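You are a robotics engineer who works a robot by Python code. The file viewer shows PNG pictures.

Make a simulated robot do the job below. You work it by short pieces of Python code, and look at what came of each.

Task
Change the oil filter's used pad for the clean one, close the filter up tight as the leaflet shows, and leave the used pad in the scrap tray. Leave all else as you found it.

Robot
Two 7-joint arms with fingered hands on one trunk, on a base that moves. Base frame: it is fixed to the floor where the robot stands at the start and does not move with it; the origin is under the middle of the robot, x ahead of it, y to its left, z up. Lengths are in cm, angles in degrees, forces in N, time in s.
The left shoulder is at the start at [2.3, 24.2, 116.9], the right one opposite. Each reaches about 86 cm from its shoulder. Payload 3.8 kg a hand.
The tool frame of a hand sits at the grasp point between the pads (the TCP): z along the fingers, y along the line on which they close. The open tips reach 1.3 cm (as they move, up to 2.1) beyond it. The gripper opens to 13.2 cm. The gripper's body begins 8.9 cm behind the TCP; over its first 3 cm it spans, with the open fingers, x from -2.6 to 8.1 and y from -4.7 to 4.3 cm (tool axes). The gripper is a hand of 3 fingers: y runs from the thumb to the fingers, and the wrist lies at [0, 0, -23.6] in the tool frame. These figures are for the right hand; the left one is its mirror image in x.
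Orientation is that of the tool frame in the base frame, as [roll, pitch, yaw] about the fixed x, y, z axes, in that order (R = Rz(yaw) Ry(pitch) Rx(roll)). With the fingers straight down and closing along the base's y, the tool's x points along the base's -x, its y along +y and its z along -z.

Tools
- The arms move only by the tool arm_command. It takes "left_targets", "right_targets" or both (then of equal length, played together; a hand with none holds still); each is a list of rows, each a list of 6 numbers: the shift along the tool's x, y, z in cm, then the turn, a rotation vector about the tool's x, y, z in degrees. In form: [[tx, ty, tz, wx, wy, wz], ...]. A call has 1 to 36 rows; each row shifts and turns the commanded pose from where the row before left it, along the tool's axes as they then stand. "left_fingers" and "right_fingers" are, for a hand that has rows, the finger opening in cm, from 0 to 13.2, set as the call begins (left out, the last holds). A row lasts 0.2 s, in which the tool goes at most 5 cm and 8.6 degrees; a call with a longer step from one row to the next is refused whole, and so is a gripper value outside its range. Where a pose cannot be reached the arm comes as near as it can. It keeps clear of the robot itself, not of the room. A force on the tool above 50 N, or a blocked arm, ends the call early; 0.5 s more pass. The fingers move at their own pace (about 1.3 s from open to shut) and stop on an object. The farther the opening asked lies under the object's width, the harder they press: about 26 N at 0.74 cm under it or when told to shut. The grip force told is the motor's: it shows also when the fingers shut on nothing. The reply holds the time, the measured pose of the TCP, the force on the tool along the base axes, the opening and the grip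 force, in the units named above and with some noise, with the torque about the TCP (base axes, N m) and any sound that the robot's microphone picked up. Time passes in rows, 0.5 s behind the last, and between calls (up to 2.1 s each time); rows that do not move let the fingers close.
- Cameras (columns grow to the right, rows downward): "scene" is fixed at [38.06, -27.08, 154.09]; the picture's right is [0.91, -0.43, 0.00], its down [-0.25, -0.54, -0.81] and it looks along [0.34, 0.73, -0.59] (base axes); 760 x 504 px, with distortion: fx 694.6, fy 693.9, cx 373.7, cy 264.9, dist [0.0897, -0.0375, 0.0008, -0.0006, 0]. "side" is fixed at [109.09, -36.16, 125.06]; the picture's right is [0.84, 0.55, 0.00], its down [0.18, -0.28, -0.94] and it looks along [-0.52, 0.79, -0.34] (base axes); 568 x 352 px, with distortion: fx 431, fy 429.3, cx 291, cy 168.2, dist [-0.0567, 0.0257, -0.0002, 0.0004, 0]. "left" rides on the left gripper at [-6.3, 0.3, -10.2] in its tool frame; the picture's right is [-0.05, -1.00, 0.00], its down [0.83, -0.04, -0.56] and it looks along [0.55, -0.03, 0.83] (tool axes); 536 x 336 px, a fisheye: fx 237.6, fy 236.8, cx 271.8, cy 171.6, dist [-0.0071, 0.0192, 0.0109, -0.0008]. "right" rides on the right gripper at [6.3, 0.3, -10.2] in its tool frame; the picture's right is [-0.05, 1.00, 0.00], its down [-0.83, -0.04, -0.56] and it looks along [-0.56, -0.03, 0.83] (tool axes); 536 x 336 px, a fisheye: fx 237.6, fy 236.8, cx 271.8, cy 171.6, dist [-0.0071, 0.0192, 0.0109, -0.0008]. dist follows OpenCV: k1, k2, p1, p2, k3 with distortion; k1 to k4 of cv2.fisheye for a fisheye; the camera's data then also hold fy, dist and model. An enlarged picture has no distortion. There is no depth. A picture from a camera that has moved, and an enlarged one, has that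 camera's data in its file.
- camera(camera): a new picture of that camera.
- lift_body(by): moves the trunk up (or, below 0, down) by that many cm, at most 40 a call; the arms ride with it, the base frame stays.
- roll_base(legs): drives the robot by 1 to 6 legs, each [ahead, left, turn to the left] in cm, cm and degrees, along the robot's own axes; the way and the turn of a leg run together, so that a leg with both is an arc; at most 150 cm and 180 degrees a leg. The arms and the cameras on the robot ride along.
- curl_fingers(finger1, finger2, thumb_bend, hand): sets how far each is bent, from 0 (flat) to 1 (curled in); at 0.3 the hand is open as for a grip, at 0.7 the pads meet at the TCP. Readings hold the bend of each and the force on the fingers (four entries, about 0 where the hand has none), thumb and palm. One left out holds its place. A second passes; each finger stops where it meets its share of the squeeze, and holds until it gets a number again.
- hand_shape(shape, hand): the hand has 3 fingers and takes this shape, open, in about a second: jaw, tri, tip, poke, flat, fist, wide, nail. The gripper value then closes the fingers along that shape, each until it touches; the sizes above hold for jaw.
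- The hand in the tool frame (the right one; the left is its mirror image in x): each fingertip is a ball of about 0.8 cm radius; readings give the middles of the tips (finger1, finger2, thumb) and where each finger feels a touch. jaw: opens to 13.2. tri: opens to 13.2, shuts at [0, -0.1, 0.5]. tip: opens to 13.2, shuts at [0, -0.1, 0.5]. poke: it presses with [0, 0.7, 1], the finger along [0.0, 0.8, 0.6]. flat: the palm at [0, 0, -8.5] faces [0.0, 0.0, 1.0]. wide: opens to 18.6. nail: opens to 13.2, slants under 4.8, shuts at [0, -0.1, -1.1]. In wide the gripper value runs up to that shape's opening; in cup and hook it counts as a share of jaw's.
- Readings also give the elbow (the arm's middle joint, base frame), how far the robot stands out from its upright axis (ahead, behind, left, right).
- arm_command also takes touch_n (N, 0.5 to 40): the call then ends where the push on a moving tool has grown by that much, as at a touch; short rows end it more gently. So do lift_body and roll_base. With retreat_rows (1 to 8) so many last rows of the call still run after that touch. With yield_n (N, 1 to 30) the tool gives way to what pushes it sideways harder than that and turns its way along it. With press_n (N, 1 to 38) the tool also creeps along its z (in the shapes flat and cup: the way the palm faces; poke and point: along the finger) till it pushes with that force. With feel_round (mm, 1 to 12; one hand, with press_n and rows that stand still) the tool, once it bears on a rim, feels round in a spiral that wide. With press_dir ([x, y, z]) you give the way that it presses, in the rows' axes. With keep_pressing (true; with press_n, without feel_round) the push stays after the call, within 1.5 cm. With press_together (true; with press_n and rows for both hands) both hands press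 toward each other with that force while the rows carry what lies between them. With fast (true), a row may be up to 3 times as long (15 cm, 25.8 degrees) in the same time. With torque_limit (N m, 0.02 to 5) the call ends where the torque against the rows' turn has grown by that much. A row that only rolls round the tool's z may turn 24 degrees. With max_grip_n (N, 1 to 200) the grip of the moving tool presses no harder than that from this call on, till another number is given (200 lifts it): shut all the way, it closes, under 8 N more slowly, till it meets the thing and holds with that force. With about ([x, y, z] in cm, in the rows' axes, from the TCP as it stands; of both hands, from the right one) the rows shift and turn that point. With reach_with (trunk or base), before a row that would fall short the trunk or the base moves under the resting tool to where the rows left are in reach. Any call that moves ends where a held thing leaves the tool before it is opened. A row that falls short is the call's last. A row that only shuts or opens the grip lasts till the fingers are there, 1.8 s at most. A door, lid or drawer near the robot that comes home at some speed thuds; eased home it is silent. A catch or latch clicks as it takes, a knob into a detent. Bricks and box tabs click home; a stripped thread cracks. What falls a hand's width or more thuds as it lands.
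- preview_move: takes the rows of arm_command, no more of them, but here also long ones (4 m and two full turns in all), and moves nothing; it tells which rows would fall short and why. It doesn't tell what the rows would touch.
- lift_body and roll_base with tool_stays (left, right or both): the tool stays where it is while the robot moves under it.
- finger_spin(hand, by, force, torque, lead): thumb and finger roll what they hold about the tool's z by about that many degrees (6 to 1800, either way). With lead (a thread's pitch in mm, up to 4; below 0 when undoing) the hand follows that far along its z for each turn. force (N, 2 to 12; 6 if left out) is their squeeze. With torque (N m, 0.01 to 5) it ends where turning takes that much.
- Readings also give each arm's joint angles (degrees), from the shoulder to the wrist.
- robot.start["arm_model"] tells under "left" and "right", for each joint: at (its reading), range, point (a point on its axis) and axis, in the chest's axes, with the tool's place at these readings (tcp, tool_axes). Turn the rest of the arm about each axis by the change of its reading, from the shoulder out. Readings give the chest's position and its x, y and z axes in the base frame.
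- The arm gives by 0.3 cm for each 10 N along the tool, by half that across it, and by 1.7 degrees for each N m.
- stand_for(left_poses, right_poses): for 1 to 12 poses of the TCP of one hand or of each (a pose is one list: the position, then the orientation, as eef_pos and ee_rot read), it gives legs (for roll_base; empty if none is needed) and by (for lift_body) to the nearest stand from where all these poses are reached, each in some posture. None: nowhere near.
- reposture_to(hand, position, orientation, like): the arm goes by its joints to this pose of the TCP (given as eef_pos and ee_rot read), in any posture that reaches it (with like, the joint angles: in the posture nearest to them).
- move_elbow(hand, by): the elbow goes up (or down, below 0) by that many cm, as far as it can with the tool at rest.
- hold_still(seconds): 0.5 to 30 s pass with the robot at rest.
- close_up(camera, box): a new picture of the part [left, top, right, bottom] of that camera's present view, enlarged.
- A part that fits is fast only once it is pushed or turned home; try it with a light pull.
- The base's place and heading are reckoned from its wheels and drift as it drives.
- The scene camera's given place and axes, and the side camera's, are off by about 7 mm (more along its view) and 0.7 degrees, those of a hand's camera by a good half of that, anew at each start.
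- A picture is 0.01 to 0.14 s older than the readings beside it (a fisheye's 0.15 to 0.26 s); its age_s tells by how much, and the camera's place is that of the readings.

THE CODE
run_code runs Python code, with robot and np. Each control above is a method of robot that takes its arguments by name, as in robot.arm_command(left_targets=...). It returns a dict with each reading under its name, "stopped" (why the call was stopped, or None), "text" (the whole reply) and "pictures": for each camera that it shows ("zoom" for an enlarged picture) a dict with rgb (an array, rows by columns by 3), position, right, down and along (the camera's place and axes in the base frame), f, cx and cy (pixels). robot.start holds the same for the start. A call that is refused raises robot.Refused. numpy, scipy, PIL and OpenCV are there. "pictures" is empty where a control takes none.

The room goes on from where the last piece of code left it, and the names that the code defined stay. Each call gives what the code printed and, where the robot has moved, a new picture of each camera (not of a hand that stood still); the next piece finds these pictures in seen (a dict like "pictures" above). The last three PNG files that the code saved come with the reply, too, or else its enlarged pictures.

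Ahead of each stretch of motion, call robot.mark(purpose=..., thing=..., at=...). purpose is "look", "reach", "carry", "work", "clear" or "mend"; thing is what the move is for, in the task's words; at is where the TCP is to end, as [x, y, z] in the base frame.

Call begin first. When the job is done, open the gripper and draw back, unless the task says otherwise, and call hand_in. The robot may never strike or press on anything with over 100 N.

Request:
begin()

```text
The code runs in /workdir/runs/start0.
time: 0.0
left_eef_pos: [33.02, 42.81, 115.68]
left_ee_rot: [-180.0, -0.1, -180.0]
left_force: [-0.4, 0.2, -0.5]
left_torque: [0.0, 0.01, 0.01]
left_finger_gap: 13.18
left_gripper_force: 0.0
left_shape: jaw
left_bend: [0.3, 0.3, 0.3]
left_finger forces: [0.0, 0.0, 0.0, 0.0, 0.0, 0.0]
left_fingertips: [[-1.17, 7.37, 0.46], [1.16, 7.42, 0.53], [0.01, -7.53, 0.35]]
left_joint angles: [23.3, 121.1, 4.5, 105.0, -55.7, 97.2, -67.9]
left_elbow: [5.33, 51.49, 133.92]
right_eef_pos: [36.93, 4.46, 104.73]
right_ee_rot: [180.0, 0.0, 179.9]
right_force: [0.6, 0.0, 0.3]
right_torque: [0.01, -0.01, 0.03]
right_finger_gap: 13.21
right_gripper_force: 0.0
right_shape: jaw
right_bend: [0.3, 0.3, 0.3]
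right_finger forces: [0.1, 0.0, 0.1, 0.0, 0.0, 0.0]
right_fingertips: [[1.17, 7.41, 0.47], [-1.16, 7.41, 0.51], [-0.01, -7.48, 0.4]]
right_joint angles: [98.9, 26.4, -56.1, 100.2, 93.4, -106.5, 4.5]
right_elbow: [36.09, -24.38, 119.7]
trunk travel left (down, up): [-46.8, 1.4]
robot x, y, heading: [0.08, 0.0, 0.1]
stands out: [43.3, 28.0, 59.2, 31.7]
chest position: [-0.54, -0.05, 117.24]
chest axes: [[0.9824, 0.0, -0.1867], [0.0, 1.0, 0.0], [0.1867, 0.0, 0.9824]]
at 0 s; pictures: scene, right, left, side
```

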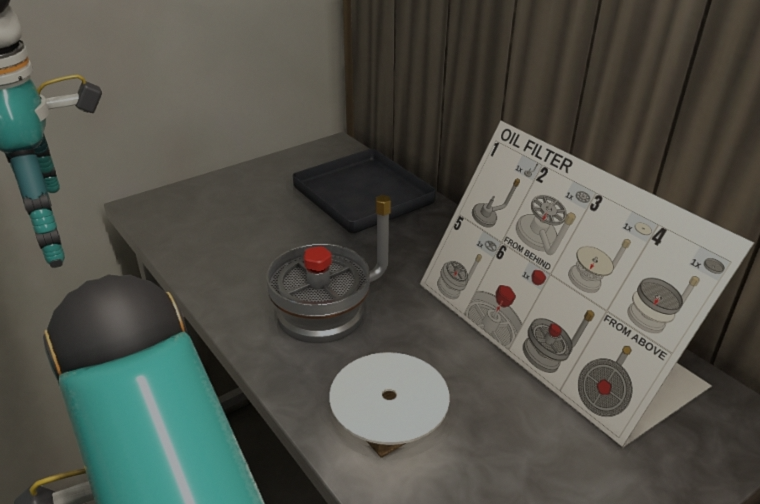

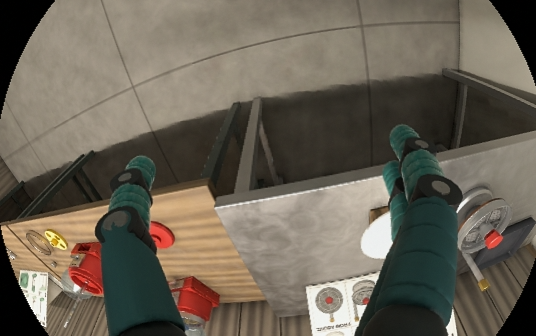

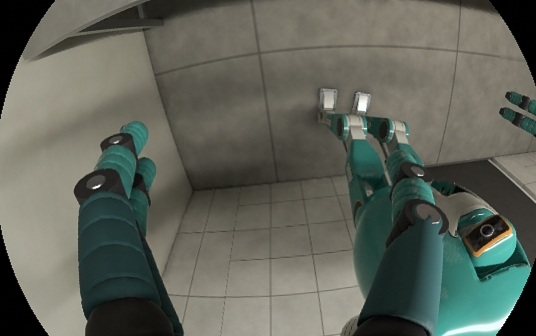

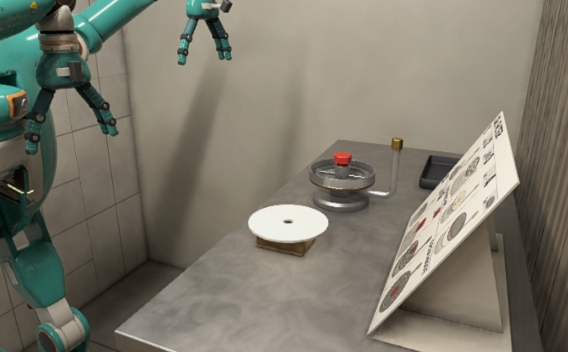

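```python
from PIL import Image
def zoom(cam, box, name):
    r = robot.close_up(camera=cam, box=box)
    p = r['pictures']['zoom']
    Image.fromarray(p['rgb']).save(name)
    return p
z1=zoom('scene',[420,115,600,295],'z1.png')
z2=zoom('scene',[420,215,600,395],'z2.png')
z3=zoom('scene',[550,180,760,400],'z3.png')
print(z1['rgb'].shape, {k:v for k,v in z1.items() if k!='rgb'})
print(robot.start.keys())
print(robot.start['arm_model'])
```

```text
(505, 760, 3) {'position': array([ 38.06, -27.08, 154.09]), 'right': array([ 0.9051, -0.4251,  0.    ]), 'down': array([-0.2514, -0.5353, -0.8064]), 'along': array([ 0.3428,  0.7299, -0.5914]), 'f': 1951.8, 'cx': -0.2, 'cy': 419.8, 'age_s': 0.015}
dict_keys(['stopped', 'text', 'time', 'left_eef_pos', 'left_ee_rot', 'left_force', 'left_torque', 'left_finger_gap', 'left_gripper_force', 'left_shape', 'left_bend', 'left_finger forces', 'left_fingertips', 'left_joint angles', 'left_elbow', 'right_eef_pos', 'right_ee_rot', 'right_force', 'right_torque', 'right_finger_gap', 'right_gripper_force', 'right_shape', 'right_bend', 'right_finger forces', 'right_fingertips', 'right_joint angles', 'right_elbow', 'trunk travel left (down, up)', 'robot x, y, heading', 'stands out', 'chest position', 'chest axes', 'pictures', 'arm_model'])
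{'left': {'at': [23.35, 121.11, 4.49, 105.03, -55.73, 97.18, -67.88], 'range': [[-66.0, 170.0], [-23.0, 147.0], [-147.0, 147.0], [2.0, 144.0], [-164.0, 164.0], [-115.0, 115.0], [-172.0, 172.0]], 'point': [[2.0, 17.39, 0.0], [2.81, 24.24, 0.16], [1.89, 32.58, 4.98], [2.35, 51.57, 17.51], [11.14, 50.36, 22.07], [28.94, 42.8, 28.03], [29.96, 42.8, 22.63]], 'axis': [[0.0, -0.9553, -0.2955], [0.9181, -0.1171, 0.3786], [0.0954, -0.862, -0.4979], [0.4553, 0.4826, -0.7482], [-0.8796, 0.3736, -0.2944], [0.37, 0.9264, 0.0701], [-0.1867, 0.0002, 0.9824]], 'slides': [False, False, False, False, False, False, False], 'tcp': [33.35, 42.79, 4.81], 'tool_axes': [[-0.9824, -0.0001, -0.1867], [0.0, 1.0, -0.0002], [0.1867, -0.0002, -0.9824]]}, 'right': {'at': [98.9, 26.4, -56.13, 100.19, 93.37, -106.49, 4.53], 'range': [[-66.0, 170.0], [-23.0, 147.0], [-147.0, 147.0], [2.0, 144.0], [-164.0, 164.0], [-115.0, 115.0], [-172.0, 172.0]], 'point': [[2.0, -17.39, 0.0], [4.02, -23.6, 2.25], [13.45, -24.64, 4.12], [35.59, -24.25, 9.38], [37.23, -14.97, 12.62], [34.64, 4.38, 17.97], [35.68, 4.38, 12.57]], 'axis': [[0.0, -0.9553, 0.2955], [0.1548, -0.292, -0.9438], [0.9752, -0.1077, 0.1932], [-0.2166, -0.2873, 0.933], [-0.1282, 0.9558, 0.2645], [0.9788, 0.0791, 0.1887], [0.1893, 0.0001, -0.9819]], 'slides': [False, False, False, False, False, False, False], 'tcp': [39.11, 4.38, -5.24], 'tool_axes': [[-0.9819, 0.0, -0.1893], [-0.0001, 1.0, 0.0001], [0.1893, 0.0001, -0.9819]]}}
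at 0 s; pictures: z1.png, z2.png, z3.png
```

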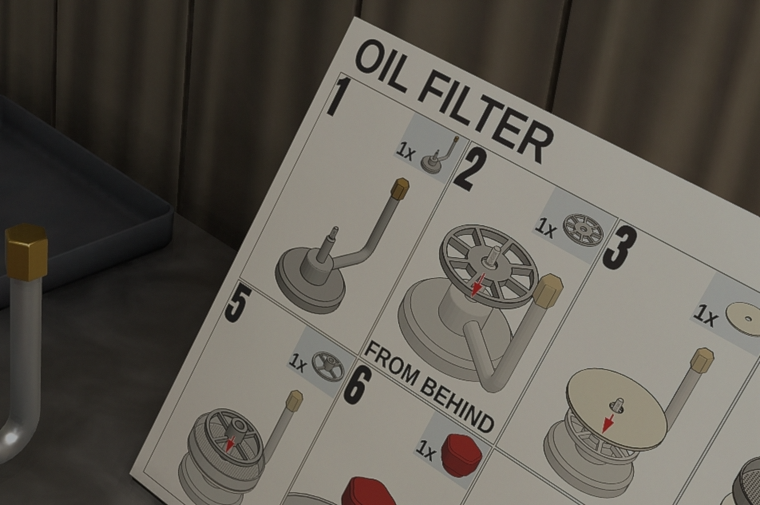

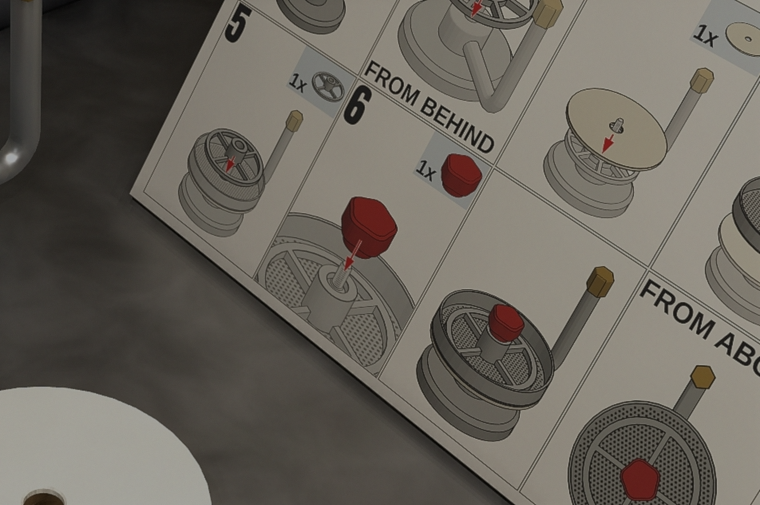

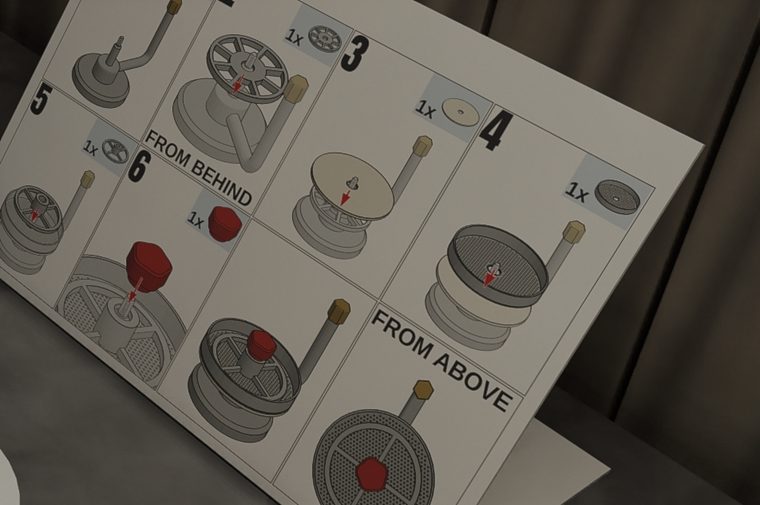

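```python
zf=zoom('scene',[255,225,405,345],'z1.png')
zs=zoom('side',[300,130,410,220],'z2.png')
zp=zoom('side',[235,190,345,265],'z3.png')
for z in (zf,zs,zp): print(z['rgb'].shape, {k:v for k,v in z.items() if k!='rgb'})
```

```text
(505, 760, 3) {'position': array([ 38.06, -27.08, 154.09]), 'right': array([ 0.9051, -0.4251,  0.    ]), 'down': array([-0.2514, -0.5353, -0.8064]), 'along': array([ 0.3428,  0.7299, -0.5914]), 'f': 2920.9, 'cx': 562.9, 'cy': 167.9, 'age_s': 0.015}
(351, 568, 3) {'position': array([109.09, -36.16, 125.06]), 'right': array([0.8371, 0.547 , 0.    ]), 'down': array([ 0.1838, -0.2813, -0.9418]), 'along': array([-0.5152,  0.7884, -0.3361]), 'f': 1666.9, 'cx': 35.3, 'cy': 148.8, 'age_s': 0.044}
(351, 568, 3) {'position': array([109.09, -36.16, 125.06]), 'right': array([0.8371, 0.547 , 0.    ]), 'down': array([ 0.1838, -0.2813, -0.9418]), 'along': array([-0.5152,  0.7884, -0.3361]), 'f': 1998.4, 'cx': 288.7, 'cy': -101.6, 'age_s': 0.044}
at 0 s; pictures: z1.png, z2.png, z3.png
```

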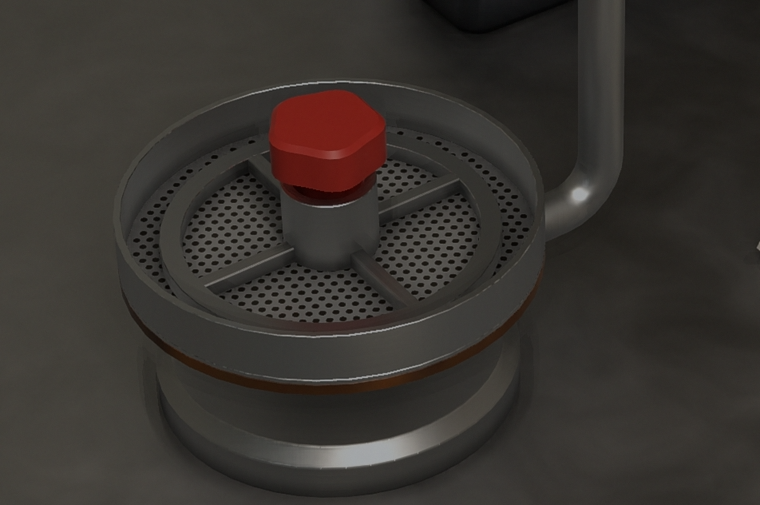

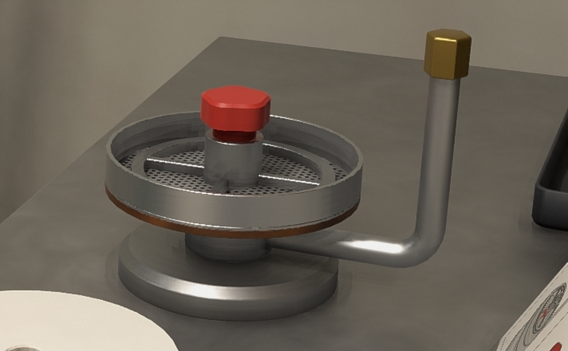

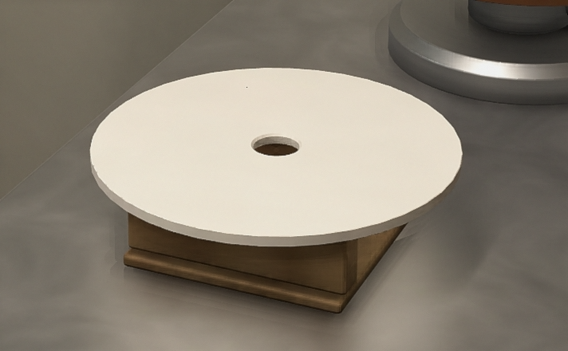

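```python
import cv2
from scipy.spatial.transform import Rotation as Rot
def ray(p,u,v):
    x=(u-p['cx']); y=(v-p['cy'])
    if 'dist' in p and p.get('dist') is not None:
        K=np.array([[p['f'],0,p['cx']],[0,p.get('fy',p['f']),p['cy']],[0,0,1.]])
        pt=np.array([[[u,v]]],float)
        if p.get('model')=='fisheye' or len(p['dist'])==4:
            n=cv2.fisheye.undistortPoints(pt,K,np.array(p['dist'],float))[0,0]
        else:
            n=cv2.undistortPoints(pt,K,np.array(p['dist'],float))[0,0]
        x,y=n
    else:
        x/=p['f']; y/=p['f']
    d=np.array(p['right'])*x+np.array(p['down'])*y+np.array(p['along'])
    return np.array(p['position'],float), d/np.linalg.norm(d)
def tri(*rays):
    A=np.zeros((3,3)); b=np.zeros(3)
    for o,d in rays:
        M=np.eye(3)-np.outer(d,d); A+=M; b+=M@o
    X=np.linalg.solve(A,b)
    return X, [float(np.linalg.norm((np.eye(3)-np.outer(d,d))@(X-o))) for o,d in rays]
def onz(p,u,v,z):
    o,d=ray(p,u,v); return o+d*(z-o[2])/d[2]
def proj(p,X):
    X=np.atleast_2d(X)-np.array(p['position'])
    c=np.stack([X@p['right'],X@p['down'],X@p['along']],1)
    if p.get('dist') is not None:
        K=np.array([[p['f'],0,p['cx']],[0,p.get('fy',p['f']),p['cy']],[0,0,1.]])
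        if len(p['dist'])==4:
            return cv2.fisheye.projectPoints(c[None],np.zeros(3),np.zeros(3),K,np.array(p['dist'],float))[0][0]
        return cv2.projectPoints(c,np.zeros(3),np.zeros(3),K,np.array(p['dist'],float))[0][:,0]
    return np.stack([c[:,0]/c[:,2]*p['f']+p['cx'],c[:,1]/c[:,2]*p['f']+p['cy']],1)
np.set_printoptions(precision=2,suppress=True)
S=robot.start['pictures']
for k in S: print(k,{a:b for a,b in S[k].items() if a!='rgb'})
print('nut top',tri(ray(zf,328,122),ray(zs,236,96)))
print('pad hole',tri(ray(S['scene'],389.5,395),ray(zp,276,144)))
print('pipe top',tri(ray(S['scene'],383.5,199.5),ray(zs,448,34)))
print('table far corner',tri(ray(S['scene'],104,204),ray(zs,220,37)))
z4=zoom('scene',[320,340,460,470],'z1.png')
z5=zoom('scene',[280,135,450,240],'z2.png')
z6=zoom('right',[350,170,536,300],'z3.png')
```

```text
scene {'position': array([ 38.06, -27.08, 154.09]), 'right': array([ 0.91, -0.43,  0.  ]), 'down': array([-0.25, -0.54, -0.81]), 'along': array([ 0.34,  0.73, -0.59]), 'f': 694.6, 'cx': 373.7, 'cy': 264.9, 'fy': 693.9, 'dist': array([ 0.09, -0.04,  0.  , -0.  ,  0.  ]), 'model': 'radial', 'age_s': 0.015}
right {'position': array([ 30.58,   4.79, 114.98]), 'right': array([ 0.05,  1.  , -0.  ]), 'down': array([ 0.83, -0.04,  0.56]), 'along': array([ 0.56, -0.03, -0.83]), 'f': 237.6, 'cx': 271.8, 'cy': 171.6, 'fy': 236.8, 'dist': array([-0.01,  0.02,  0.01, -0.  ]), 'model': 'fisheye', 'age_s': 0.247}
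left {'position': array([ 39.38,  43.12, 125.9 ]), 'right': array([ 0.05, -1.  ,  0.  ]), 'down': array([-0.83, -0.04,  0.55]), 'along': array([-0.55, -0.03, -0.83]), 'f': 237.6, 'cx': 271.8, 'cy': 171.6, 'fy': 236.8, 'dist': array([-0.01,  0.02,  0.01, -0.  ]), 'model': 'fisheye', 'age_s': 0.202}
side {'position': array([109.09, -36.16, 125.06]), 'right': array([0.84, 0.55, 0.  ]), 'down': array([ 0.18, -0.28, -0.94]), 'along': array([-0.52,  0.79, -0.34]), 'f': 431.0, 'cx': 291.0, 'cy': 168.2, 'fy': 429.3, 'dist': array([-0.06,  0.03, -0.  ,  0.  ,  0.  ]), 'model': 'radial', 'age_s': 0.044}
nut top (array([66.19, 52.48, 94.01]), [0.41508372386839965, 0.4150837238684149])
pad hole (array([66.49, 28.67, 86.6 ]), [0.5427633866131562, 0.5427633866132039])
pipe top (array([78.23, 55.06, 99.1 ]), [0.28662671891364505, 0.2866267189136322])
table far corner (array([ 40.34, 101.61,  82.16]), [0.44974418093565444, 0.4497441809356607])
at 0 s; pictures: z1.png, z2.png, z3.png
```

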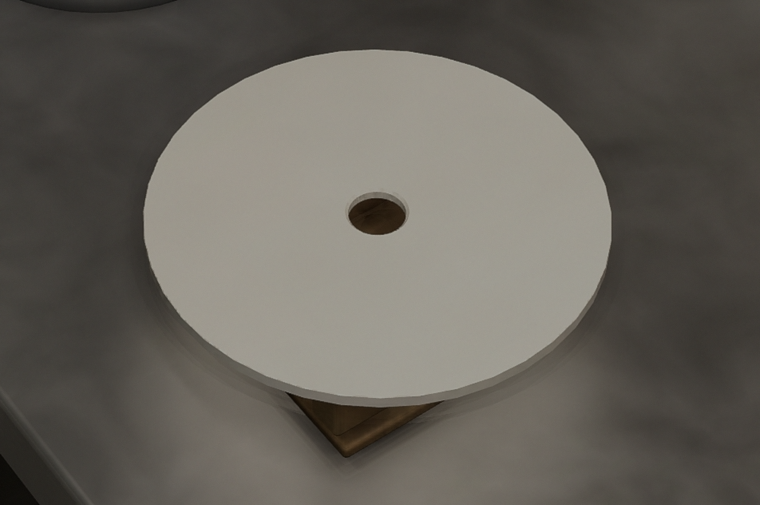

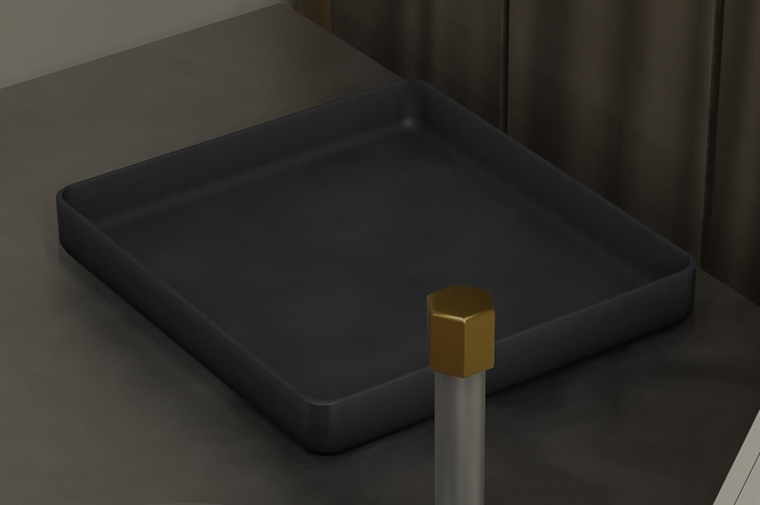

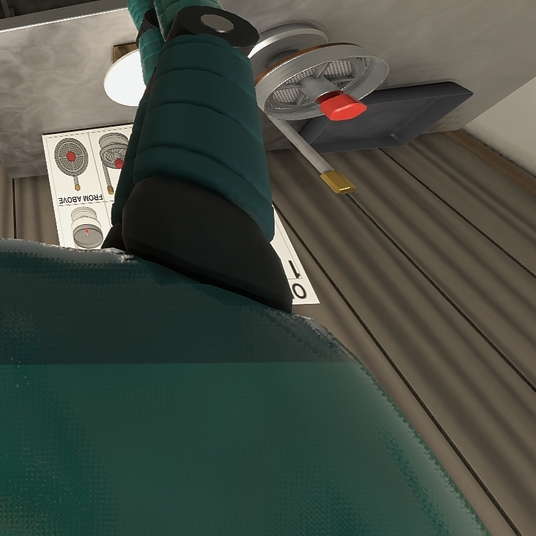

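```python
print('block bottom corner',tri(ray(z4,347,457),ray(zp,124,262)), tri(ray(z4,347,457),ray(zp,340,312)))
print('near table corner',tri(ray(S['side'],115,331),ray(S['right'],216,203)))
print('nut',tri(ray(S['right'],493,241),ray(zf,328,122),ray(zs,236,96)))
for zt in (82.5,83.2):
    print('zt',zt)
    for nm,(u,v) in dict(farL=(104,204),farR=(344,133),edge=(338,503),edge2=(200,325),leafL=(420,284),leafR=(624,445),leafB=(711,385),back=(759,395)).items():
        print(nm,onz(S['scene'],u,v,zt))
    for nm,(u,v) in dict(a=(60,248),b=(320,455),c=(694,318)).items():
        print('tray',nm,onz(z5,u,v,zt))
    print('side near corner',onz(S['side'],115,331,zt))
def circ_fit(P):
    P=np.array(P); A=np.c_[2*P[:,0],2*P[:,1],np.ones(len(P))]
    s=np.linalg.lstsq(A,(P[:,:2]**2).sum(1),rcond=None)[0]
    r=np.sqrt(s[2]+s[0]**2+s[1]**2)
    return s[:2],r,np.abs(np.linalg.norm(P[:,:2]-s[:2],axis=1)-r).max()
print('pad',circ_fit([onz(z4,u,v,86.6) for u,v in [(144,215),(375,50),(611,215),(380,398),(200,110),(550,110)]]))
print('pad side',circ_fit([onz(zp,u,v,86.6) for u,v in [(91,150),(276,68),(462,152),(276,237)]]))
print('hole',circ_fit([onz(z4,u,v,86.6) for u,v in [(346,213),(377,192),(409,213),(377,235)]]))
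print('leaflet top L',tri(ray(S['scene'],502,121),ray(S['side'],501,111)),'R',tri(ray(S['scene'],753,243),ray(S['side'],520,182)))
print('leaflet bottom R',tri(ray(S['scene'],624,445),ray(S['side'],367,334)))
```

```text
block bottom corner (array([62.66, 22.95, 82.49]), [0.6708716511968805, 0.67087165119688]) (array([66.62, 30.84, 75.28]), [1.7877407467819133, 1.7877407467819164])
near table corner (array([59.72, -7.69, 81.4 ]), [0.20300622711137462, 0.20300622711136782])
nut (array([66.2 , 52.44, 93.81]), [0.37338819289979014, 0.5882110586430367, 0.266707071998749])
zt 82.5
farL [ 40.51 101.86  82.5 ]
farR [ 95.5  111.59  82.5 ]
edge [55.56 20.07 82.5 ]
edge2 [48.5  58.46 82.5 ]
leafL [84.29 53.06 82.5 ]
leafR [91.91 12.64 82.5 ]
leafB [109.96  15.87  82.5 ]
back [114.32  11.88  82.5 ]
tray a [76.21 92.93 82.5 ]
tray b [80.13 72.12 82.5 ]
tray c [99.55 75.11 82.5 ]
side near corner [60.89 -8.59 82.5 ]
zt 83.2
farL [ 40.49 100.6   83.2 ]
farR [ 94.94 110.23  83.2 ]
edge [55.39 19.61 83.2 ]
edge2 [48.39 57.62 83.2 ]
leafL [83.83 52.27 83.2 ]
leafR [91.39 12.25 83.2 ]
leafB [109.25  15.45  83.2 ]
back [113.57  11.49  83.2 ]
tray a [75.83 91.76 83.2 ]
tray b [79.71 71.15 83.2 ]
tray c [98.95 74.11 83.2 ]
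side near corner [61.68 -9.04 83.2 ]
pad (array([66.87, 29.43]), np.float64(7.793686856565961), np.float64(0.03413061784006821))
pad side (array([66.78, 27.63]), np.float64(7.874843139039613), np.float64(0.011703520244189747))
hole (array([66.85, 29.39]), np.float64(1.011940982689268), np.float64(0.04342369980690708))
leaflet top L (array([ 98.61,  55.29, 107.87]), [0.2702652478348949, 0.2702652478348771]) R (array([106.35,  15.41, 107.58]), [0.1423778185224094, 0.1423778185224013])
leaflet bottom R (array([91.31, 11.85, 82.5 ]), [0.7496920100648403, 0.7496920100648211])
at 0 s; pictures: none, as the robot has not moved
```

```python
print('wall/floor',[onz(S['left'],u,v,0) for u,v in [(143,30),(160,90),(193,188)]])
print('back wall',[onz(S['left'],u,v,0) for u,v in [(260,181),(340,175)]])
print('wheels',[onz(S['left'],u,v,5) for u,v in [(328,90),(362,94)]])
print('table leg',[onz(S['right'],u,v,0) for u,v in [(256,98),(443,70)]])
ax=np.array([66.2,52.5])
# filter dims: choose z so that circle centre matches nut axis, per camera
def ring(p,pts,axis):
    best=None
    for z in np.arange(80,100,0.02):
        c,r,e=circ_fit([onz(p,u,v,z) for u,v in pts])
        d=np.linalg.norm(c-axis)
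        if best is None or d<best[0]: best=(d,z,c,r,e)
    return best
a1=onz(zf,328,122,94)[:2]; a2=onz(zs,236,96,94)[:2]
print(a1,a2)
print('screen top',ring(zf,[(114,210),(330,81),(545,210),(330,337)],a1), ring(zs,[(106,152),(235,110),(363,155),(235,197)],a2))
print('screen bottom',ring(zf,[(121,280),(200,356),(330,382),(460,354),(541,275)],a1), ring(zs,[(106,185),(160,220),(235,230),(310,221),(360,190)],a2))
print('pad bottom',ring(zf,[(124,298),(200,368),(330,395),(460,368),(538,292)],a1), ring(zs,[(106,192),(160,228),(235,238),(310,229),(360,197)],a2))
print('base bottom',ring(zf,[(160,405),(220,470),(340,497),(460,462),(518,395)],a1), ring(zs,[(119,275),(160,308),(230,320),(300,310),(337,282)],a2))
print('spider ring',ring(zf,[(161,235),(330,137),(501,230),(330,331)],a1))
print('hub top',ring(zf,[(281,180),(329,207),(377,180)],a1))
print('nut verts',[onz(zf,u,v,93.8)-np.r_[a1,0] for u,v in [(270,122),(341,90),(386,122),(348,157),(280,151),(283,100)]])
zoom('side',[160,0,250,75],'z1.png')
zoom('side',[10,30,130,165],'z2.png')
zn=zoom('scene',[295,238,341,292],'z3.png')
```

```text
wall/floor [array([ 44.01, 112.95,   0.  ]), array([  8.39, 105.42,   0.  ]), array([-61.04,  92.69,   0.  ])]
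back wall [array([-52.25,  45.97,   0.  ]), array([-44.77,  -6.58,   0.  ])]
wheels [array([11.8, 12.2,  5. ]), array([11.91, -7.15,  5.  ])]
table leg [array([63.16, -4.89,  0.  ]), array([44.65, 98.88,  0.  ])]
[66.51 53.13] [66.47 51.38]
screen top (np.float64(0.08161900801995674), np.float64(90.47999999999791), array([66.43, 53.14]), np.float64(7.757196872478621), np.float64(0.0447059127440399)) (np.float64(0.025554440628281917), np.float64(90.49999999999791), array([66.47, 51.35]), np.float64(7.905947800516169), np.float64(0.048320627524883975))
screen bottom (np.float64(0.009618256731449558), np.float64(88.5599999999983), array([66.51, 53.14]), np.float64(7.838838381053831), np.float64(0.08866870729929577)) (np.float64(0.14614057006599165), np.float64(88.41999999999832), array([66.33, 51.33]), np.float64(7.816027408497516), np.float64(0.22035026560463766))
pad bottom (np.float64(0.0026604655965448342), np.float64(87.93999999999842), array([66.5 , 53.13]), np.float64(7.808176907120448), np.float64(0.11801925765270571)) (np.float64(0.12403770919871891), np.float64(87.93999999999842), array([66.37, 51.3 ]), np.float64(7.821366454145108), np.float64(0.21706350972605293))
base bottom (np.float64(0.07410296588549321), np.float64(82.35999999999953), array([66.43, 53.15]), np.float64(6.867002640303019), np.float64(0.06309143750905388)) (np.float64(0.1529774130936246), np.float64(82.23999999999955), array([66.33, 51.33]), np.float64(6.843273262776628), np.float64(0.1401161585688424))
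spider ring (np.float64(0.10464013822833536), np.float64(89.17999999999817), array([66.41, 53.17]), np.float64(6.012071065758741), np.float64(0.19425731646122202))
hub top (np.float64(0.07449414862924336), np.float64(91.51999999999771), array([66.44, 53.16]), np.float64(1.7325878025113723), np.float64(1.0107470416187425e-12))
nut verts [array([-1.78,  1.15, 93.8 ]), array([ 1.25,  1.93, 93.8 ]), array([ 1.97, -0.61, 93.8 ]), array([-0.05, -2.01, 93.8 ]), array([-2.08, -0.66, 93.8 ]), array([-0.87,  2.23, 93.8 ])]
at 0 s; pictures: z1.png, z2.png, z3.png
```

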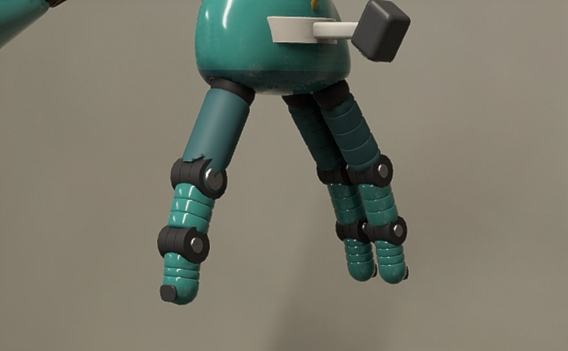

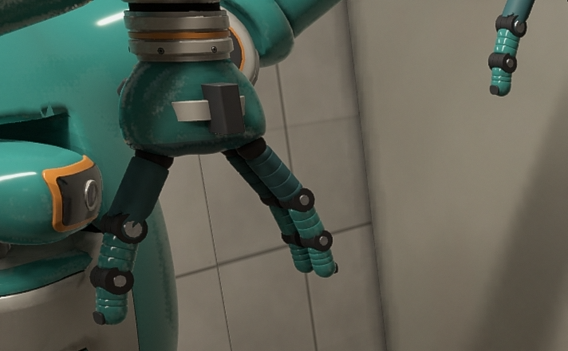

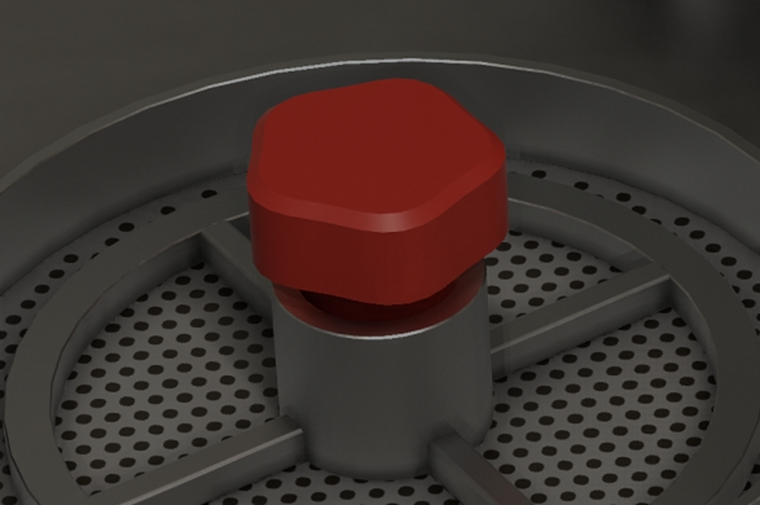

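```python
print('chest cam',tri(ray(S['side'],19,105),ray(S['left'],488,232)))
def ony(p,u,v,y):
    o,d=ray(p,u,v); return o+d*(y-o[1])/d[1]
for uv in [(57,160),(50,195),(42,210),(70,280),(88,330),(80,345)]:
    print(uv,ony(S['side'],*uv,0),ony(S['side'],*uv,8))
TH=np.radians(10.3); O=np.array([66.3,52.4])
U=np.array([np.cos(TH),np.sin(TH),0]); V=np.array([-np.sin(TH),np.cos(TH),0])
def W(u,v,z): return np.r_[O,0]+u*U+v*V+np.array([0,0,z])
def T(X): d=np.array(X)-np.r_[O,0]; return np.array([d@U,d@V,d[2]])
for yaw in (10,55,-35,190,145,235):
    lp=[list(W(*p))+[180,0,yaw] for p in [(0,0,88),(0,0,98),(-3,21,83),(-3,38,84),(27,27,84),(-3.7,-23.5,86.5)]]
    rp=[list(W(0,0,93.5))+[180,0,190]]
    r=robot.stand_for(left_poses=lp,right_poses=rp)
    print(yaw,r['text'])
r=robot.preview_move(left_targets=[[-20,0,10,0,0,0]])
print(r)
```

```text
chest cam (array([ 16.76,   4.76, 108.15]), [0.3130354676318117, 0.3130354676317935])
(57, 160) [ 37.06   0.   101.7 ] [21.12  8.   96.54]
(50, 195) [32.02  0.   93.9 ] [14.97  8.   87.01]
(42, 210) [27.57  0.   89.67] [ 9.53  8.   81.84]
(70, 280) [32.86  0.   75.64] [16.   8.  64.7]
(88, 330) [35.85  0.   64.68] [19.65  8.   51.32]
(80, 345) [31.05  0.   58.35] [13.79  8.   43.59]
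10 legs: [[45.0, 37.5, 0.0], [0.0, 0.0, 15.0]]
by: 0.0
55 legs: [[37.5, 37.5, 0.0]]
by: 0.0
-35 legs: [[45.0, 37.5, 0.0], [0.0, 0.0, 15.0]]
by: 0.0
190 legs: [[37.5, 37.5, 0.0]]
by: 0.0
145 legs: [[45.0, 30.0, 0.0], [0.0, 0.0, 15.0]]
by: 0.0
235 legs: [[45.0, 37.5, 0.0], [0.0, 0.0, 15.0]]
by: 0.0
{'stopped': None, 'text': 'every row is in reach\nleft fingertips at the last pose, as now bent (base frame): [[54.3, 50.2, 105.2], [51.9, 50.2, 105.2], [53.1, 35.3, 105.3]]', 'every row is in reach': '', 'left fingertips at the last pose, as now bent (base frame)': [[54.3, 50.2, 105.2], [51.9, 50.2, 105.2], [53.1, 35.3, 105.3]], 'pictures': {}}
at 0 s; pictures: scene, side
```

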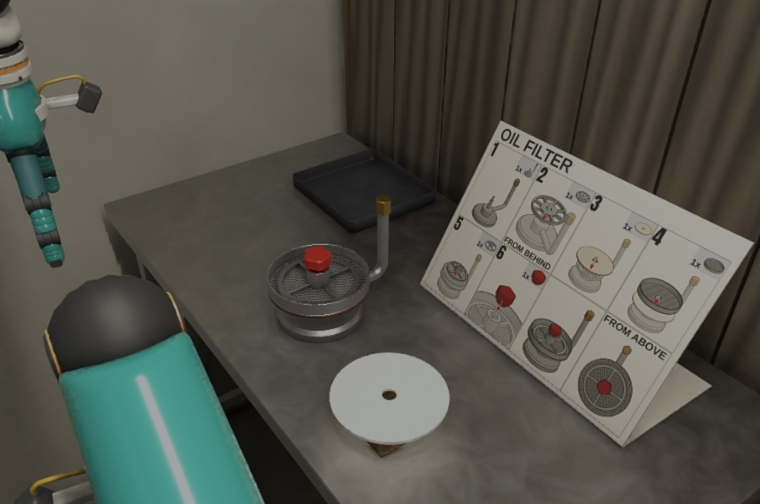

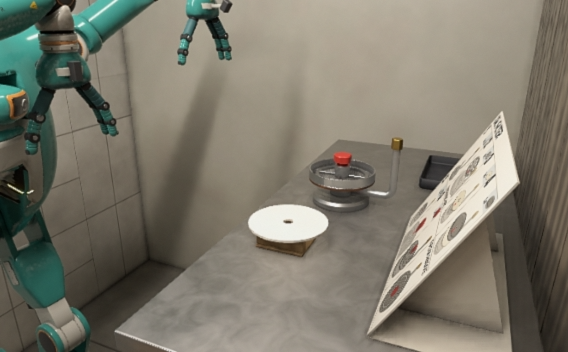

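```python
from scipy.optimize import least_squares
AM=robot.start['arm_model']
def fk_chest(side,q):
    m=AM[side]; R=np.eye(3); t=np.zeros(3); pts=[]
    for i in range(7):
        a=np.array(m['axis'][i]); a=a/np.linalg.norm(a); p=np.array(m['point'][i])
        pts.append(R@p+t)
        Ri=Rot.from_rotvec(a*np.radians(q[i]-m['at'][i])).as_matrix()
        t=R@(p-Ri@p)+t; R=R@Ri
    return R@np.array(m['tcp'])+t, R@np.array(m['tool_axes']).T, np.array(pts)
def fk(side,q,cp,cR):
    p,R,pts=fk_chest(side,q); return cR@p+cp, cR@R, pts@cR.T+cp
cp0=np.array(robot.start['chest position']); cR0=np.array(robot.start['chest axes']).T
print(fk('left',robot.start['left_joint angles'],cp0,cR0))
def Rz(d): return Rot.from_euler('z',d,degrees=True).as_matrix()
def Rdown(yaw): return Rot.from_euler('xyz',[180,0,yaw],degrees=True).as_matrix()
def ik(side,P,Rt,q0,cp,cR,w=0.002):
    rg=np.array(AM[side]['range']); q0=np.clip(q0,rg[:,0]+0.5,rg[:,1]-0.5)
    def f(q):
        p,R,_=fk(side,q,cp,cR)
        return np.r_[p-P,np.degrees(Rot.from_matrix(Rt.T@R).as_rotvec())*0.5,w*(q-q0)]
    s=least_squares(f,q0,bounds=(rg[:,0],rg[:,1]))
    return s.x,np.linalg.norm(s.fun[:6])
def stand(u,v,hd=10.3,dz=0):
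    b=W(u,v,dz); return b+Rz(hd)@cp0, Rz(hd)@cR0
for su,sv in [(-36,-6)]:
    cp,cR=stand(su,sv)
    for yaw in (190,235,280,145):
        print('yaw',yaw)
        for p in [(0,0,88),(0,0,98),(-3,21,83),(-3,38,84),(25,25,84),(-3.7,-23.5,86.5)]:
            q,e=ik('left',W(*p),Rdown(yaw),np.array(robot.start['left_joint angles']),cp,cR)
            print(p,q.round(0),round(e,2),'elbow',T(fk('left',q,cp,cR)[2][3]).round(0))
    for yaw in (190,):
        for p in [(0,0,93),(-12,-35,100)]:
            q,e=ik('right',W(*p),Rdown(yaw),np.array(robot.start['right_joint angles']),cp,cR)
            print('R',p,q.round(0),round(e,2),'elbow',T(fk('right',q,cp,cR)[2][3]).round(0))
```

```text
(array([ 33.11,  42.74, 115.72]), array([[-1., -0., -0.],
       [-0.,  1., -0.],
       [ 0., -0., -1.]]), array([[  1.42,  17.34, 116.87],
       [  2.25,  24.19, 116.87],
       [  2.25,  32.53, 121.78],
       [  5.04,  51.52, 134.  ],
       [ 14.53,  50.32, 136.83],
       [ 33.14,  42.77, 139.36],
       [ 33.13,  42.77, 133.86]]))
yaw 190
(0, 0, 88) [-66. 147.  72. 128. -86.  51. -12.] 10.75 elbow [-13.  37. 129.]
(0, 0, 98) [-66. 147.  87. 124. -76.  66. -13.] 7.89 elbow [-13.  37. 130.]
(-3, 21, 83) [-62. 147.  44. 122. -90.  41. -23.] 0.0 elbow [-13.  38. 129.]
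(-3, 38, 84) [ 13.  90. -19. 116. -98.  75. -59.] 0.0 elbow [-29.  50. 116.]
(25, 25, 84) [  73.   42.  -48.   50. -112.   89.  -73.] 0.0 elbow [ -4.  31. 109.]
(-3.7, -23.5, 86.5) [-66. 147.  78. 136. -88.  40.   0.] 28.55 elbow [-13.  37. 129.]
yaw 235
(0, 0, 88) [-66. 147.  72. 128. -86.  51.  33.] 10.75 elbow [-13.  37. 129.]
(0, 0, 98) [-66. 147.  87. 124. -76.  66.  32.] 7.89 elbow [-13.  37. 130.]
(-3, 21, 83) [-62. 147.  44. 122. -90.  41.  22.] 0.0 elbow [-13.  38. 129.]
(-3, 38, 84) [ 12.  89. -17. 116. -99.  76. -15.] 0.0 elbow [-29.  50. 115.]
(25, 25, 84) [  72.   42.  -45.   50. -114.   90.  -29.] 0.0 elbow [ -4.  31. 109.]
(-3.7, -23.5, 86.5) [-66. 147.  78. 136. -88.  40.  45.] 28.55 elbow [-13.  37. 129.]
yaw 280
(0, 0, 88) [-66. 147.  72. 128. -86.  51.  78.] 10.75 elbow [-13.  37. 129.]
(0, 0, 98) [-66. 147.  87. 124. -76.  66.  77.] 7.9 elbow [-13.  37. 130.]
(-3, 21, 83) [-62. 147.  44. 122. -90.  41.  67.] 0.0 elbow [-13.  38. 129.]
(-3, 38, 84) [ 11.  87. -15. 116. -99.  78.  30.] 0.0 elbow [-29.  50. 114.]
(25, 25, 84) [  71.   41.  -42.   50. -116.   91.   16.] 0.0 elbow [ -4.  31. 108.]
(-3.7, -23.5, 86.5) [-66. 147.  78. 136. -88.  40.  90.] 28.55 elbow [-13.  37. 129.]
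yaw 145
(0, 0, 88) [-66. 147.  72. 128. -86.  51. -57.] 10.75 elbow [-13.  37. 129.]
(0, 0, 98) [-66. 147.  87. 124. -76.  66. -58.] 7.89 elbow [-13.  37. 130.]
(-3, 21, 83) [  37.   67.  -37.  129. -112.   94.  -75.] 0.0 elbow [-20.  46. 106.]
(-3, 38, 84) [  14.   91.  -20.  116.  -98.   74. -104.] 0.0 elbow [-29.  50. 116.]
(25, 25, 84) [  73.   43.  -50.   50. -110.   88. -118.] 0.0 elbow [ -4.  31. 110.]
(-3.7, -23.5, 86.5) [-66. 147.  78. 136. -88.  40. -45.] 28.55 elbow [-13.  37. 129.]
R (0, 0, 93) [ 89.  22. -66. 101.  81. -98.   5.] 0.0 elbow [ -0. -30. 113.]
R (-12, -35, 100) [  35.   77.    0.  144.  105. -113.  -19.] 1.61 elbow [-22. -60. 112.]
at 0 s; pictures: none, as the robot has not moved
```

```python
rng=np.random.default_rng(0)
def allik(side,P,Rt,cp,cR,n=25):
    rg=np.array(AM[side]['range']); out=[]
    for i in range(n):
        q0=rng.uniform(rg[:,0],rg[:,1])
        q,e=ik(side,P,Rt,q0,cp,cR,w=0.001)
        if e<0.1:
            out.append((np.min(np.minimum(q-rg[:,0],rg[:,1]-q)[:6]),q))
    out.sort(key=lambda a:-a[0]); return out
cp,cR=stand(-36,-6)
for p in [(0,0,88),(0,0,98),(-3,21,83),(-3,38,84),(26,26,84),(-3.7,-23.5,86.5),(-3.7,-23.5,98)]:
    o=allik('left',W(*p),Rdown(235),cp,cR,n=16)
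    print(p)
    for m,q in o[:5]: print('   ',round(m),q.round(0),'elbow',T(fk('left',q,cp,cR)[2][3]).round(0))
```

```text
(0, 0, 88)
    27 [105.  45. -98. 117. -90.  66.  47.] elbow [ -2.  27. 124.]
    13 [  71.   38.  -59.  117.   73. -102. -138.] elbow [ -4.  29. 107.]
    5 [  64.   33.  -51.  117. -113.  110.   39.] elbow [ -6.  28. 102.]
(0, 0, 98)
    25 [ 132.   47. -113.  119.  -65.   56.   36.] elbow [ -6.  25. 137.]
    25 [103.  50. -78. 119. -82.  84.  45.] elbow [ -3.  30. 124.]
    12 [ 150.   35. -135.  118.  -41.   38.   18.] elbow [-11.  17. 144.]
    0 [  76.   35.  -45.  118.   83. -115. -135.] elbow [ -3.  27. 109.]
    0 [ 76.  35. -45. 118. -97. 115.  45.] elbow [ -3.  27. 109.]
(-3, 21, 83)
    14 [  92.   80. -106.  130. -103.   58.   26.] elbow [-14.  44. 123.]
    9 [ 116.   70. -138.  129. -101.   41.   31.] elbow [-10.  39. 130.]
    0 [ 123.  -23.  147.  129.  106.   64. -129.] elbow [ -9.  -5. 121.]
    0 [ 123.   65. -147.  129. -100.   33.   34.] elbow [ -9.  36. 132.]
    0 [ 123.  -23.  147.  129.  106.   64. -129.] elbow [ -9.  -5. 121.]
(-3, 38, 84)
    26 [ 47. 101. -62. 118. -92.  61. -13.] elbow [-26.  49. 122.]
    26 [  99.  101. -121.  117.   90.  -51.  167.] elbow [-24.  48. 126.]
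    26 [  89.  101. -110.  118.  -91.   53.  -13.] elbow [-25.  48. 125.]
    26 [  89.  101. -109.  118.   89.  -53.  167.] elbow [-25.  48. 125.]
    22 [101.  -1. 124. 117. -77. -77.  35.] elbow [ -1.   9. 115.]
(26, 26, 84)
    42 [ 89.  46. -92.  44. -75.  73. -31.] elbow [ -2.  30. 116.]
    41 [  92.   45. -102.   43.  -67.   69.  -32.] elbow [ -2.  30. 117.]
    35 [ 82.  45. -72.  43. -92.  80. -30.] elbow [ -3.  31. 113.]
    27 [ 75.  41. -49.  43.  70. -88. 148.] elbow [ -4.  30. 110.]
    27 [ 88.   4.  90.  44. -69. -87. 105.] elbow [ -1.  14. 110.]
(-3.7, -23.5, 86.5)
    27 [108.   4. -92.  82. -84.  71.  53.] elbow [ -2.   5. 120.]
    27 [ 112.    4.  -95.   82.  100.  -67. -127.] elbow [ -3.   4. 121.]
    27 [ 100.    4.  -83.   82.   86.  -81. -127.] elbow [ -2.   6. 115.]
    24 [  91.    2.  -73.   82. -105.   91.   52.] elbow [ -3.   6. 111.]
    24 [  90.    1.  -73.   82. -105.   91.   52.] elbow [ -3.   6. 110.]
(-3.7, -23.5, 98)
    32 [ 135.    9. -101.   84.  -53.   62.   43.] elbow [ -7.   4. 134.]
    7 [  94.    0.  -56.   84. -104.  108.   52.] elbow [ -3.   5. 113.]
    2 [  90.   -3.  -51.   84.   70. -113. -129.] elbow [ -4.   4. 111.]
    0 [  89.   -4.  -49.   84. -113.  115.   50.] elbow [ -4.   4. 110.]
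at 0 s; pictures: none, as the robot has not moved
```

```python
cp,cR=np.array([30,40,0])+cp0,cR0
for p in [(26,26,84),(26,26,92)]:
    o=allik('left',W(*p),Rdown(235),cp,cR,n=10)
    print(p,[(round(m),q.round(0)) for m,q in o[:2]])
KEYS=['time','stopped','left_eef_pos','left_ee_rot','left_force','left_torque','left_finger_gap','left_gripper_force','right_eef_pos','right_ee_rot','right_force','right_torque','right_finger_gap','right_gripper_force']
robot.mark(purpose='reach',thing="oil filter's red nut",at=[66.9,44.5,104.7])
last=robot.roll_base(legs=[[30,40,0]])
print(last['text'])
```

```text
(26, 26, 84) [(48, array([ 88.,  61., -99.,  55., -70.,  67., -27.])), (29, array([  66.,   56.,  -49.,   55., -104.,   86.,  -26.]))]
(26, 26, 92) [(32, array([ 103.,   65., -115.,   59.,  -58.,   69.,  -29.])), (27, array([100.,  11., 107.,  59., -88., -88.,  94.]))]
time: 3.9
left_eef_pos: [62.19, 83.6, 115.69]
left_ee_rot: [-179.9, -0.2, -179.1]
left_force: [-0.2, 0.0, -0.5]
left_torque: [0.01, 0.01, 0.04]
left_finger_gap: 13.18
left_gripper_force: 0.1
left_shape: jaw
left_bend: [0.3, 0.3, 0.3]
left_finger forces: [0.1, 0.0, 0.0, 0.0, 0.0, 0.0]
left_fingertips: [[-1.17, 7.37, 0.46], [1.16, 7.42, 0.53], [0.01, -7.53, 0.35]]
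left_joint angles: [23.3, 121.1, 4.5, 105.0, -55.7, 97.2, -67.9]
left_elbow: [33.67, 91.92, 134.18]
right_eef_pos: [66.61, 45.13, 104.77]
right_ee_rot: [-179.9, 0.2, -179.1]
right_force: [0.3, -0.3, -0.3]
right_torque: [-0.01, 0.0, -0.02]
right_finger_gap: 13.21
right_gripper_force: 0.0
right_shape: jaw
right_bend: [0.3, 0.3, 0.3]
right_finger forces: [0.0, 0.0, 0.1, 0.0, 0.0, 0.0]
right_fingertips: [[1.17, 7.41, 0.47], [-1.16, 7.41, 0.51], [-0.01, -7.48, 0.4]]
right_joint angles: [98.9, 26.4, -56.1, 100.2, 93.4, -106.5, 4.5]
right_elbow: [66.15, 16.38, 120.1]
trunk travel left (down, up): [-46.8, 1.4]
robot x, y, heading: [29.77, 39.84, 0.8]
stands out: [43.4, 28.0, 59.4, 31.6]
chest position: [29.15, 40.29, 117.27]
chest axes: [[0.9821, 0.0144, -0.1877], [-0.0148, 0.9999, -0.001], [0.1876, 0.0038, 0.9822]]
at 4 s; pictures: scene, right, left, side
```

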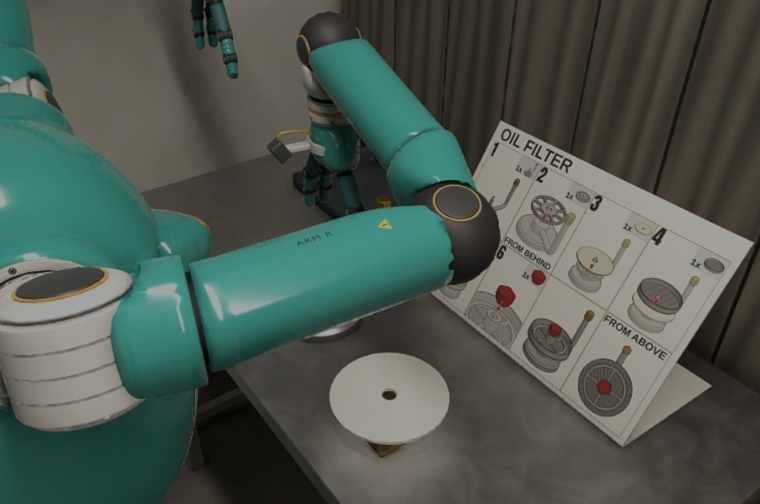

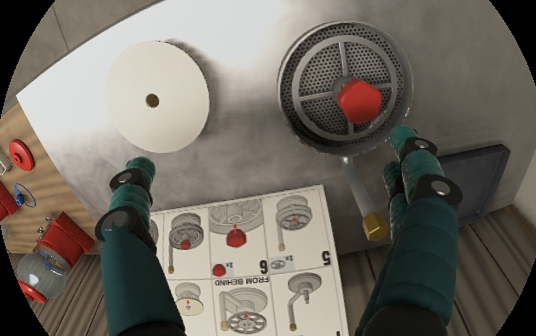

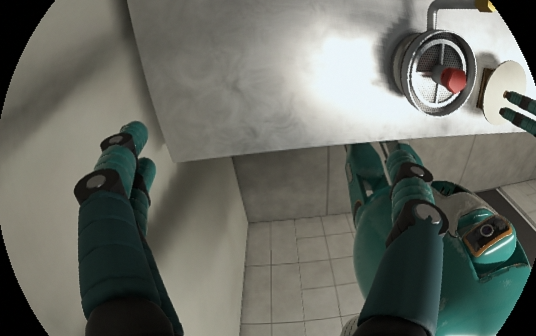

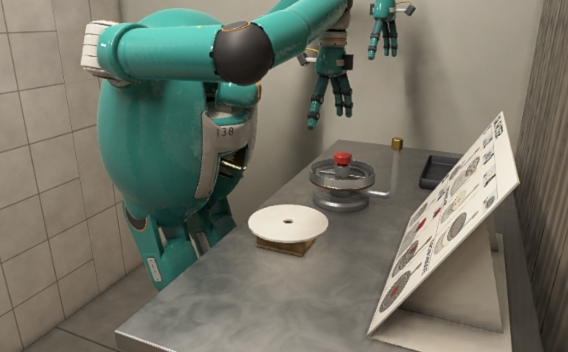

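```python
A=dict(seen); stA=last
zrA=zoom('right',[270,10,420,165],'z1.png')
zlA=zoom('left',[385,20,490,125],'z2.png')
zl=zoom('right',[150,180,350,336],'z3.png')
for z in (zrA,zlA): print(z['rgb'].shape, {k:v for k,v in z.items() if k!='rgb'})
print(repr(A['right']['position']),A['right']['dist'].tolist())
```

```text
(536, 536, 3) {'position': array([ 60.21,  45.37, 115.02]), 'right': array([0.04, 1.  , 0.  ]), 'down': array([ 0.83, -0.03,  0.56]), 'along': array([ 0.56, -0.02, -0.83]), 'f': 578.7, 'cx': 18.1, 'cy': 552.1, 'age_s': 0.252}
(536, 536, 3) {'position': array([ 68.5 ,  83.87, 125.72]), 'right': array([ 0.07, -1.  ,  0.  ]), 'down': array([-0.83, -0.06,  0.56]), 'along': array([-0.56, -0.04, -0.83]), 'f': 525.1, 'cx': -275.3, 'cy': 607.5, 'age_s': 0.173}
array([ 60.21,  45.37, 115.02]) [-0.0071, 0.0192, 0.0109, -0.0008]
at 4 s; pictures: z1.png, z2.png, z3.png
```

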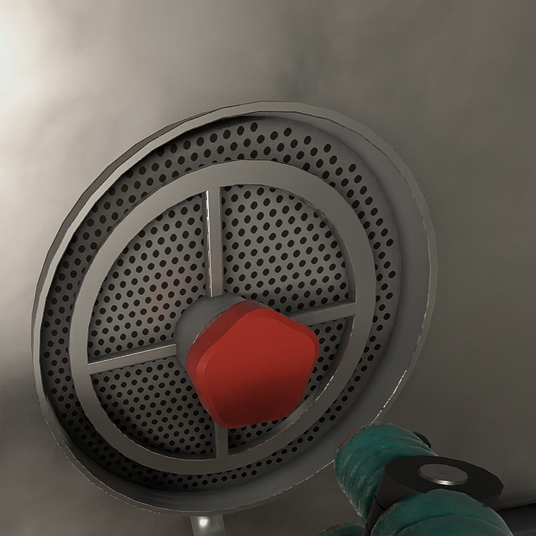

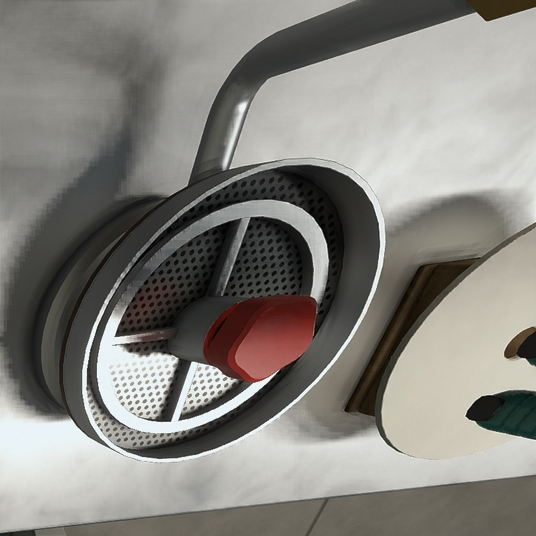

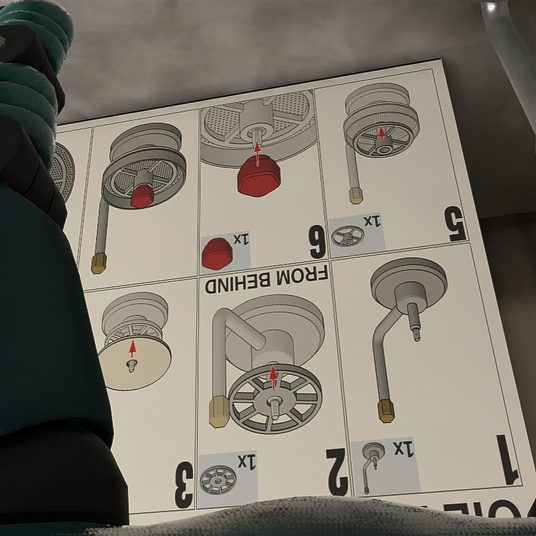

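```python
def zoomrot(cam,box,name):
    p=robot.close_up(camera=cam,box=box)['pictures']['zoom']
    Image.fromarray(p['rgb'][::-1,::-1]).save(name); return p
zoomrot('right',[270,265,330,336],'z1.png')
zoomrot('right',[210,272,275,336],'z2.png')
zoomrot('right',[205,195,270,255],'z3.png')
```

```text
at 4 s; pictures: z1.png, z2.png, z3.png
```

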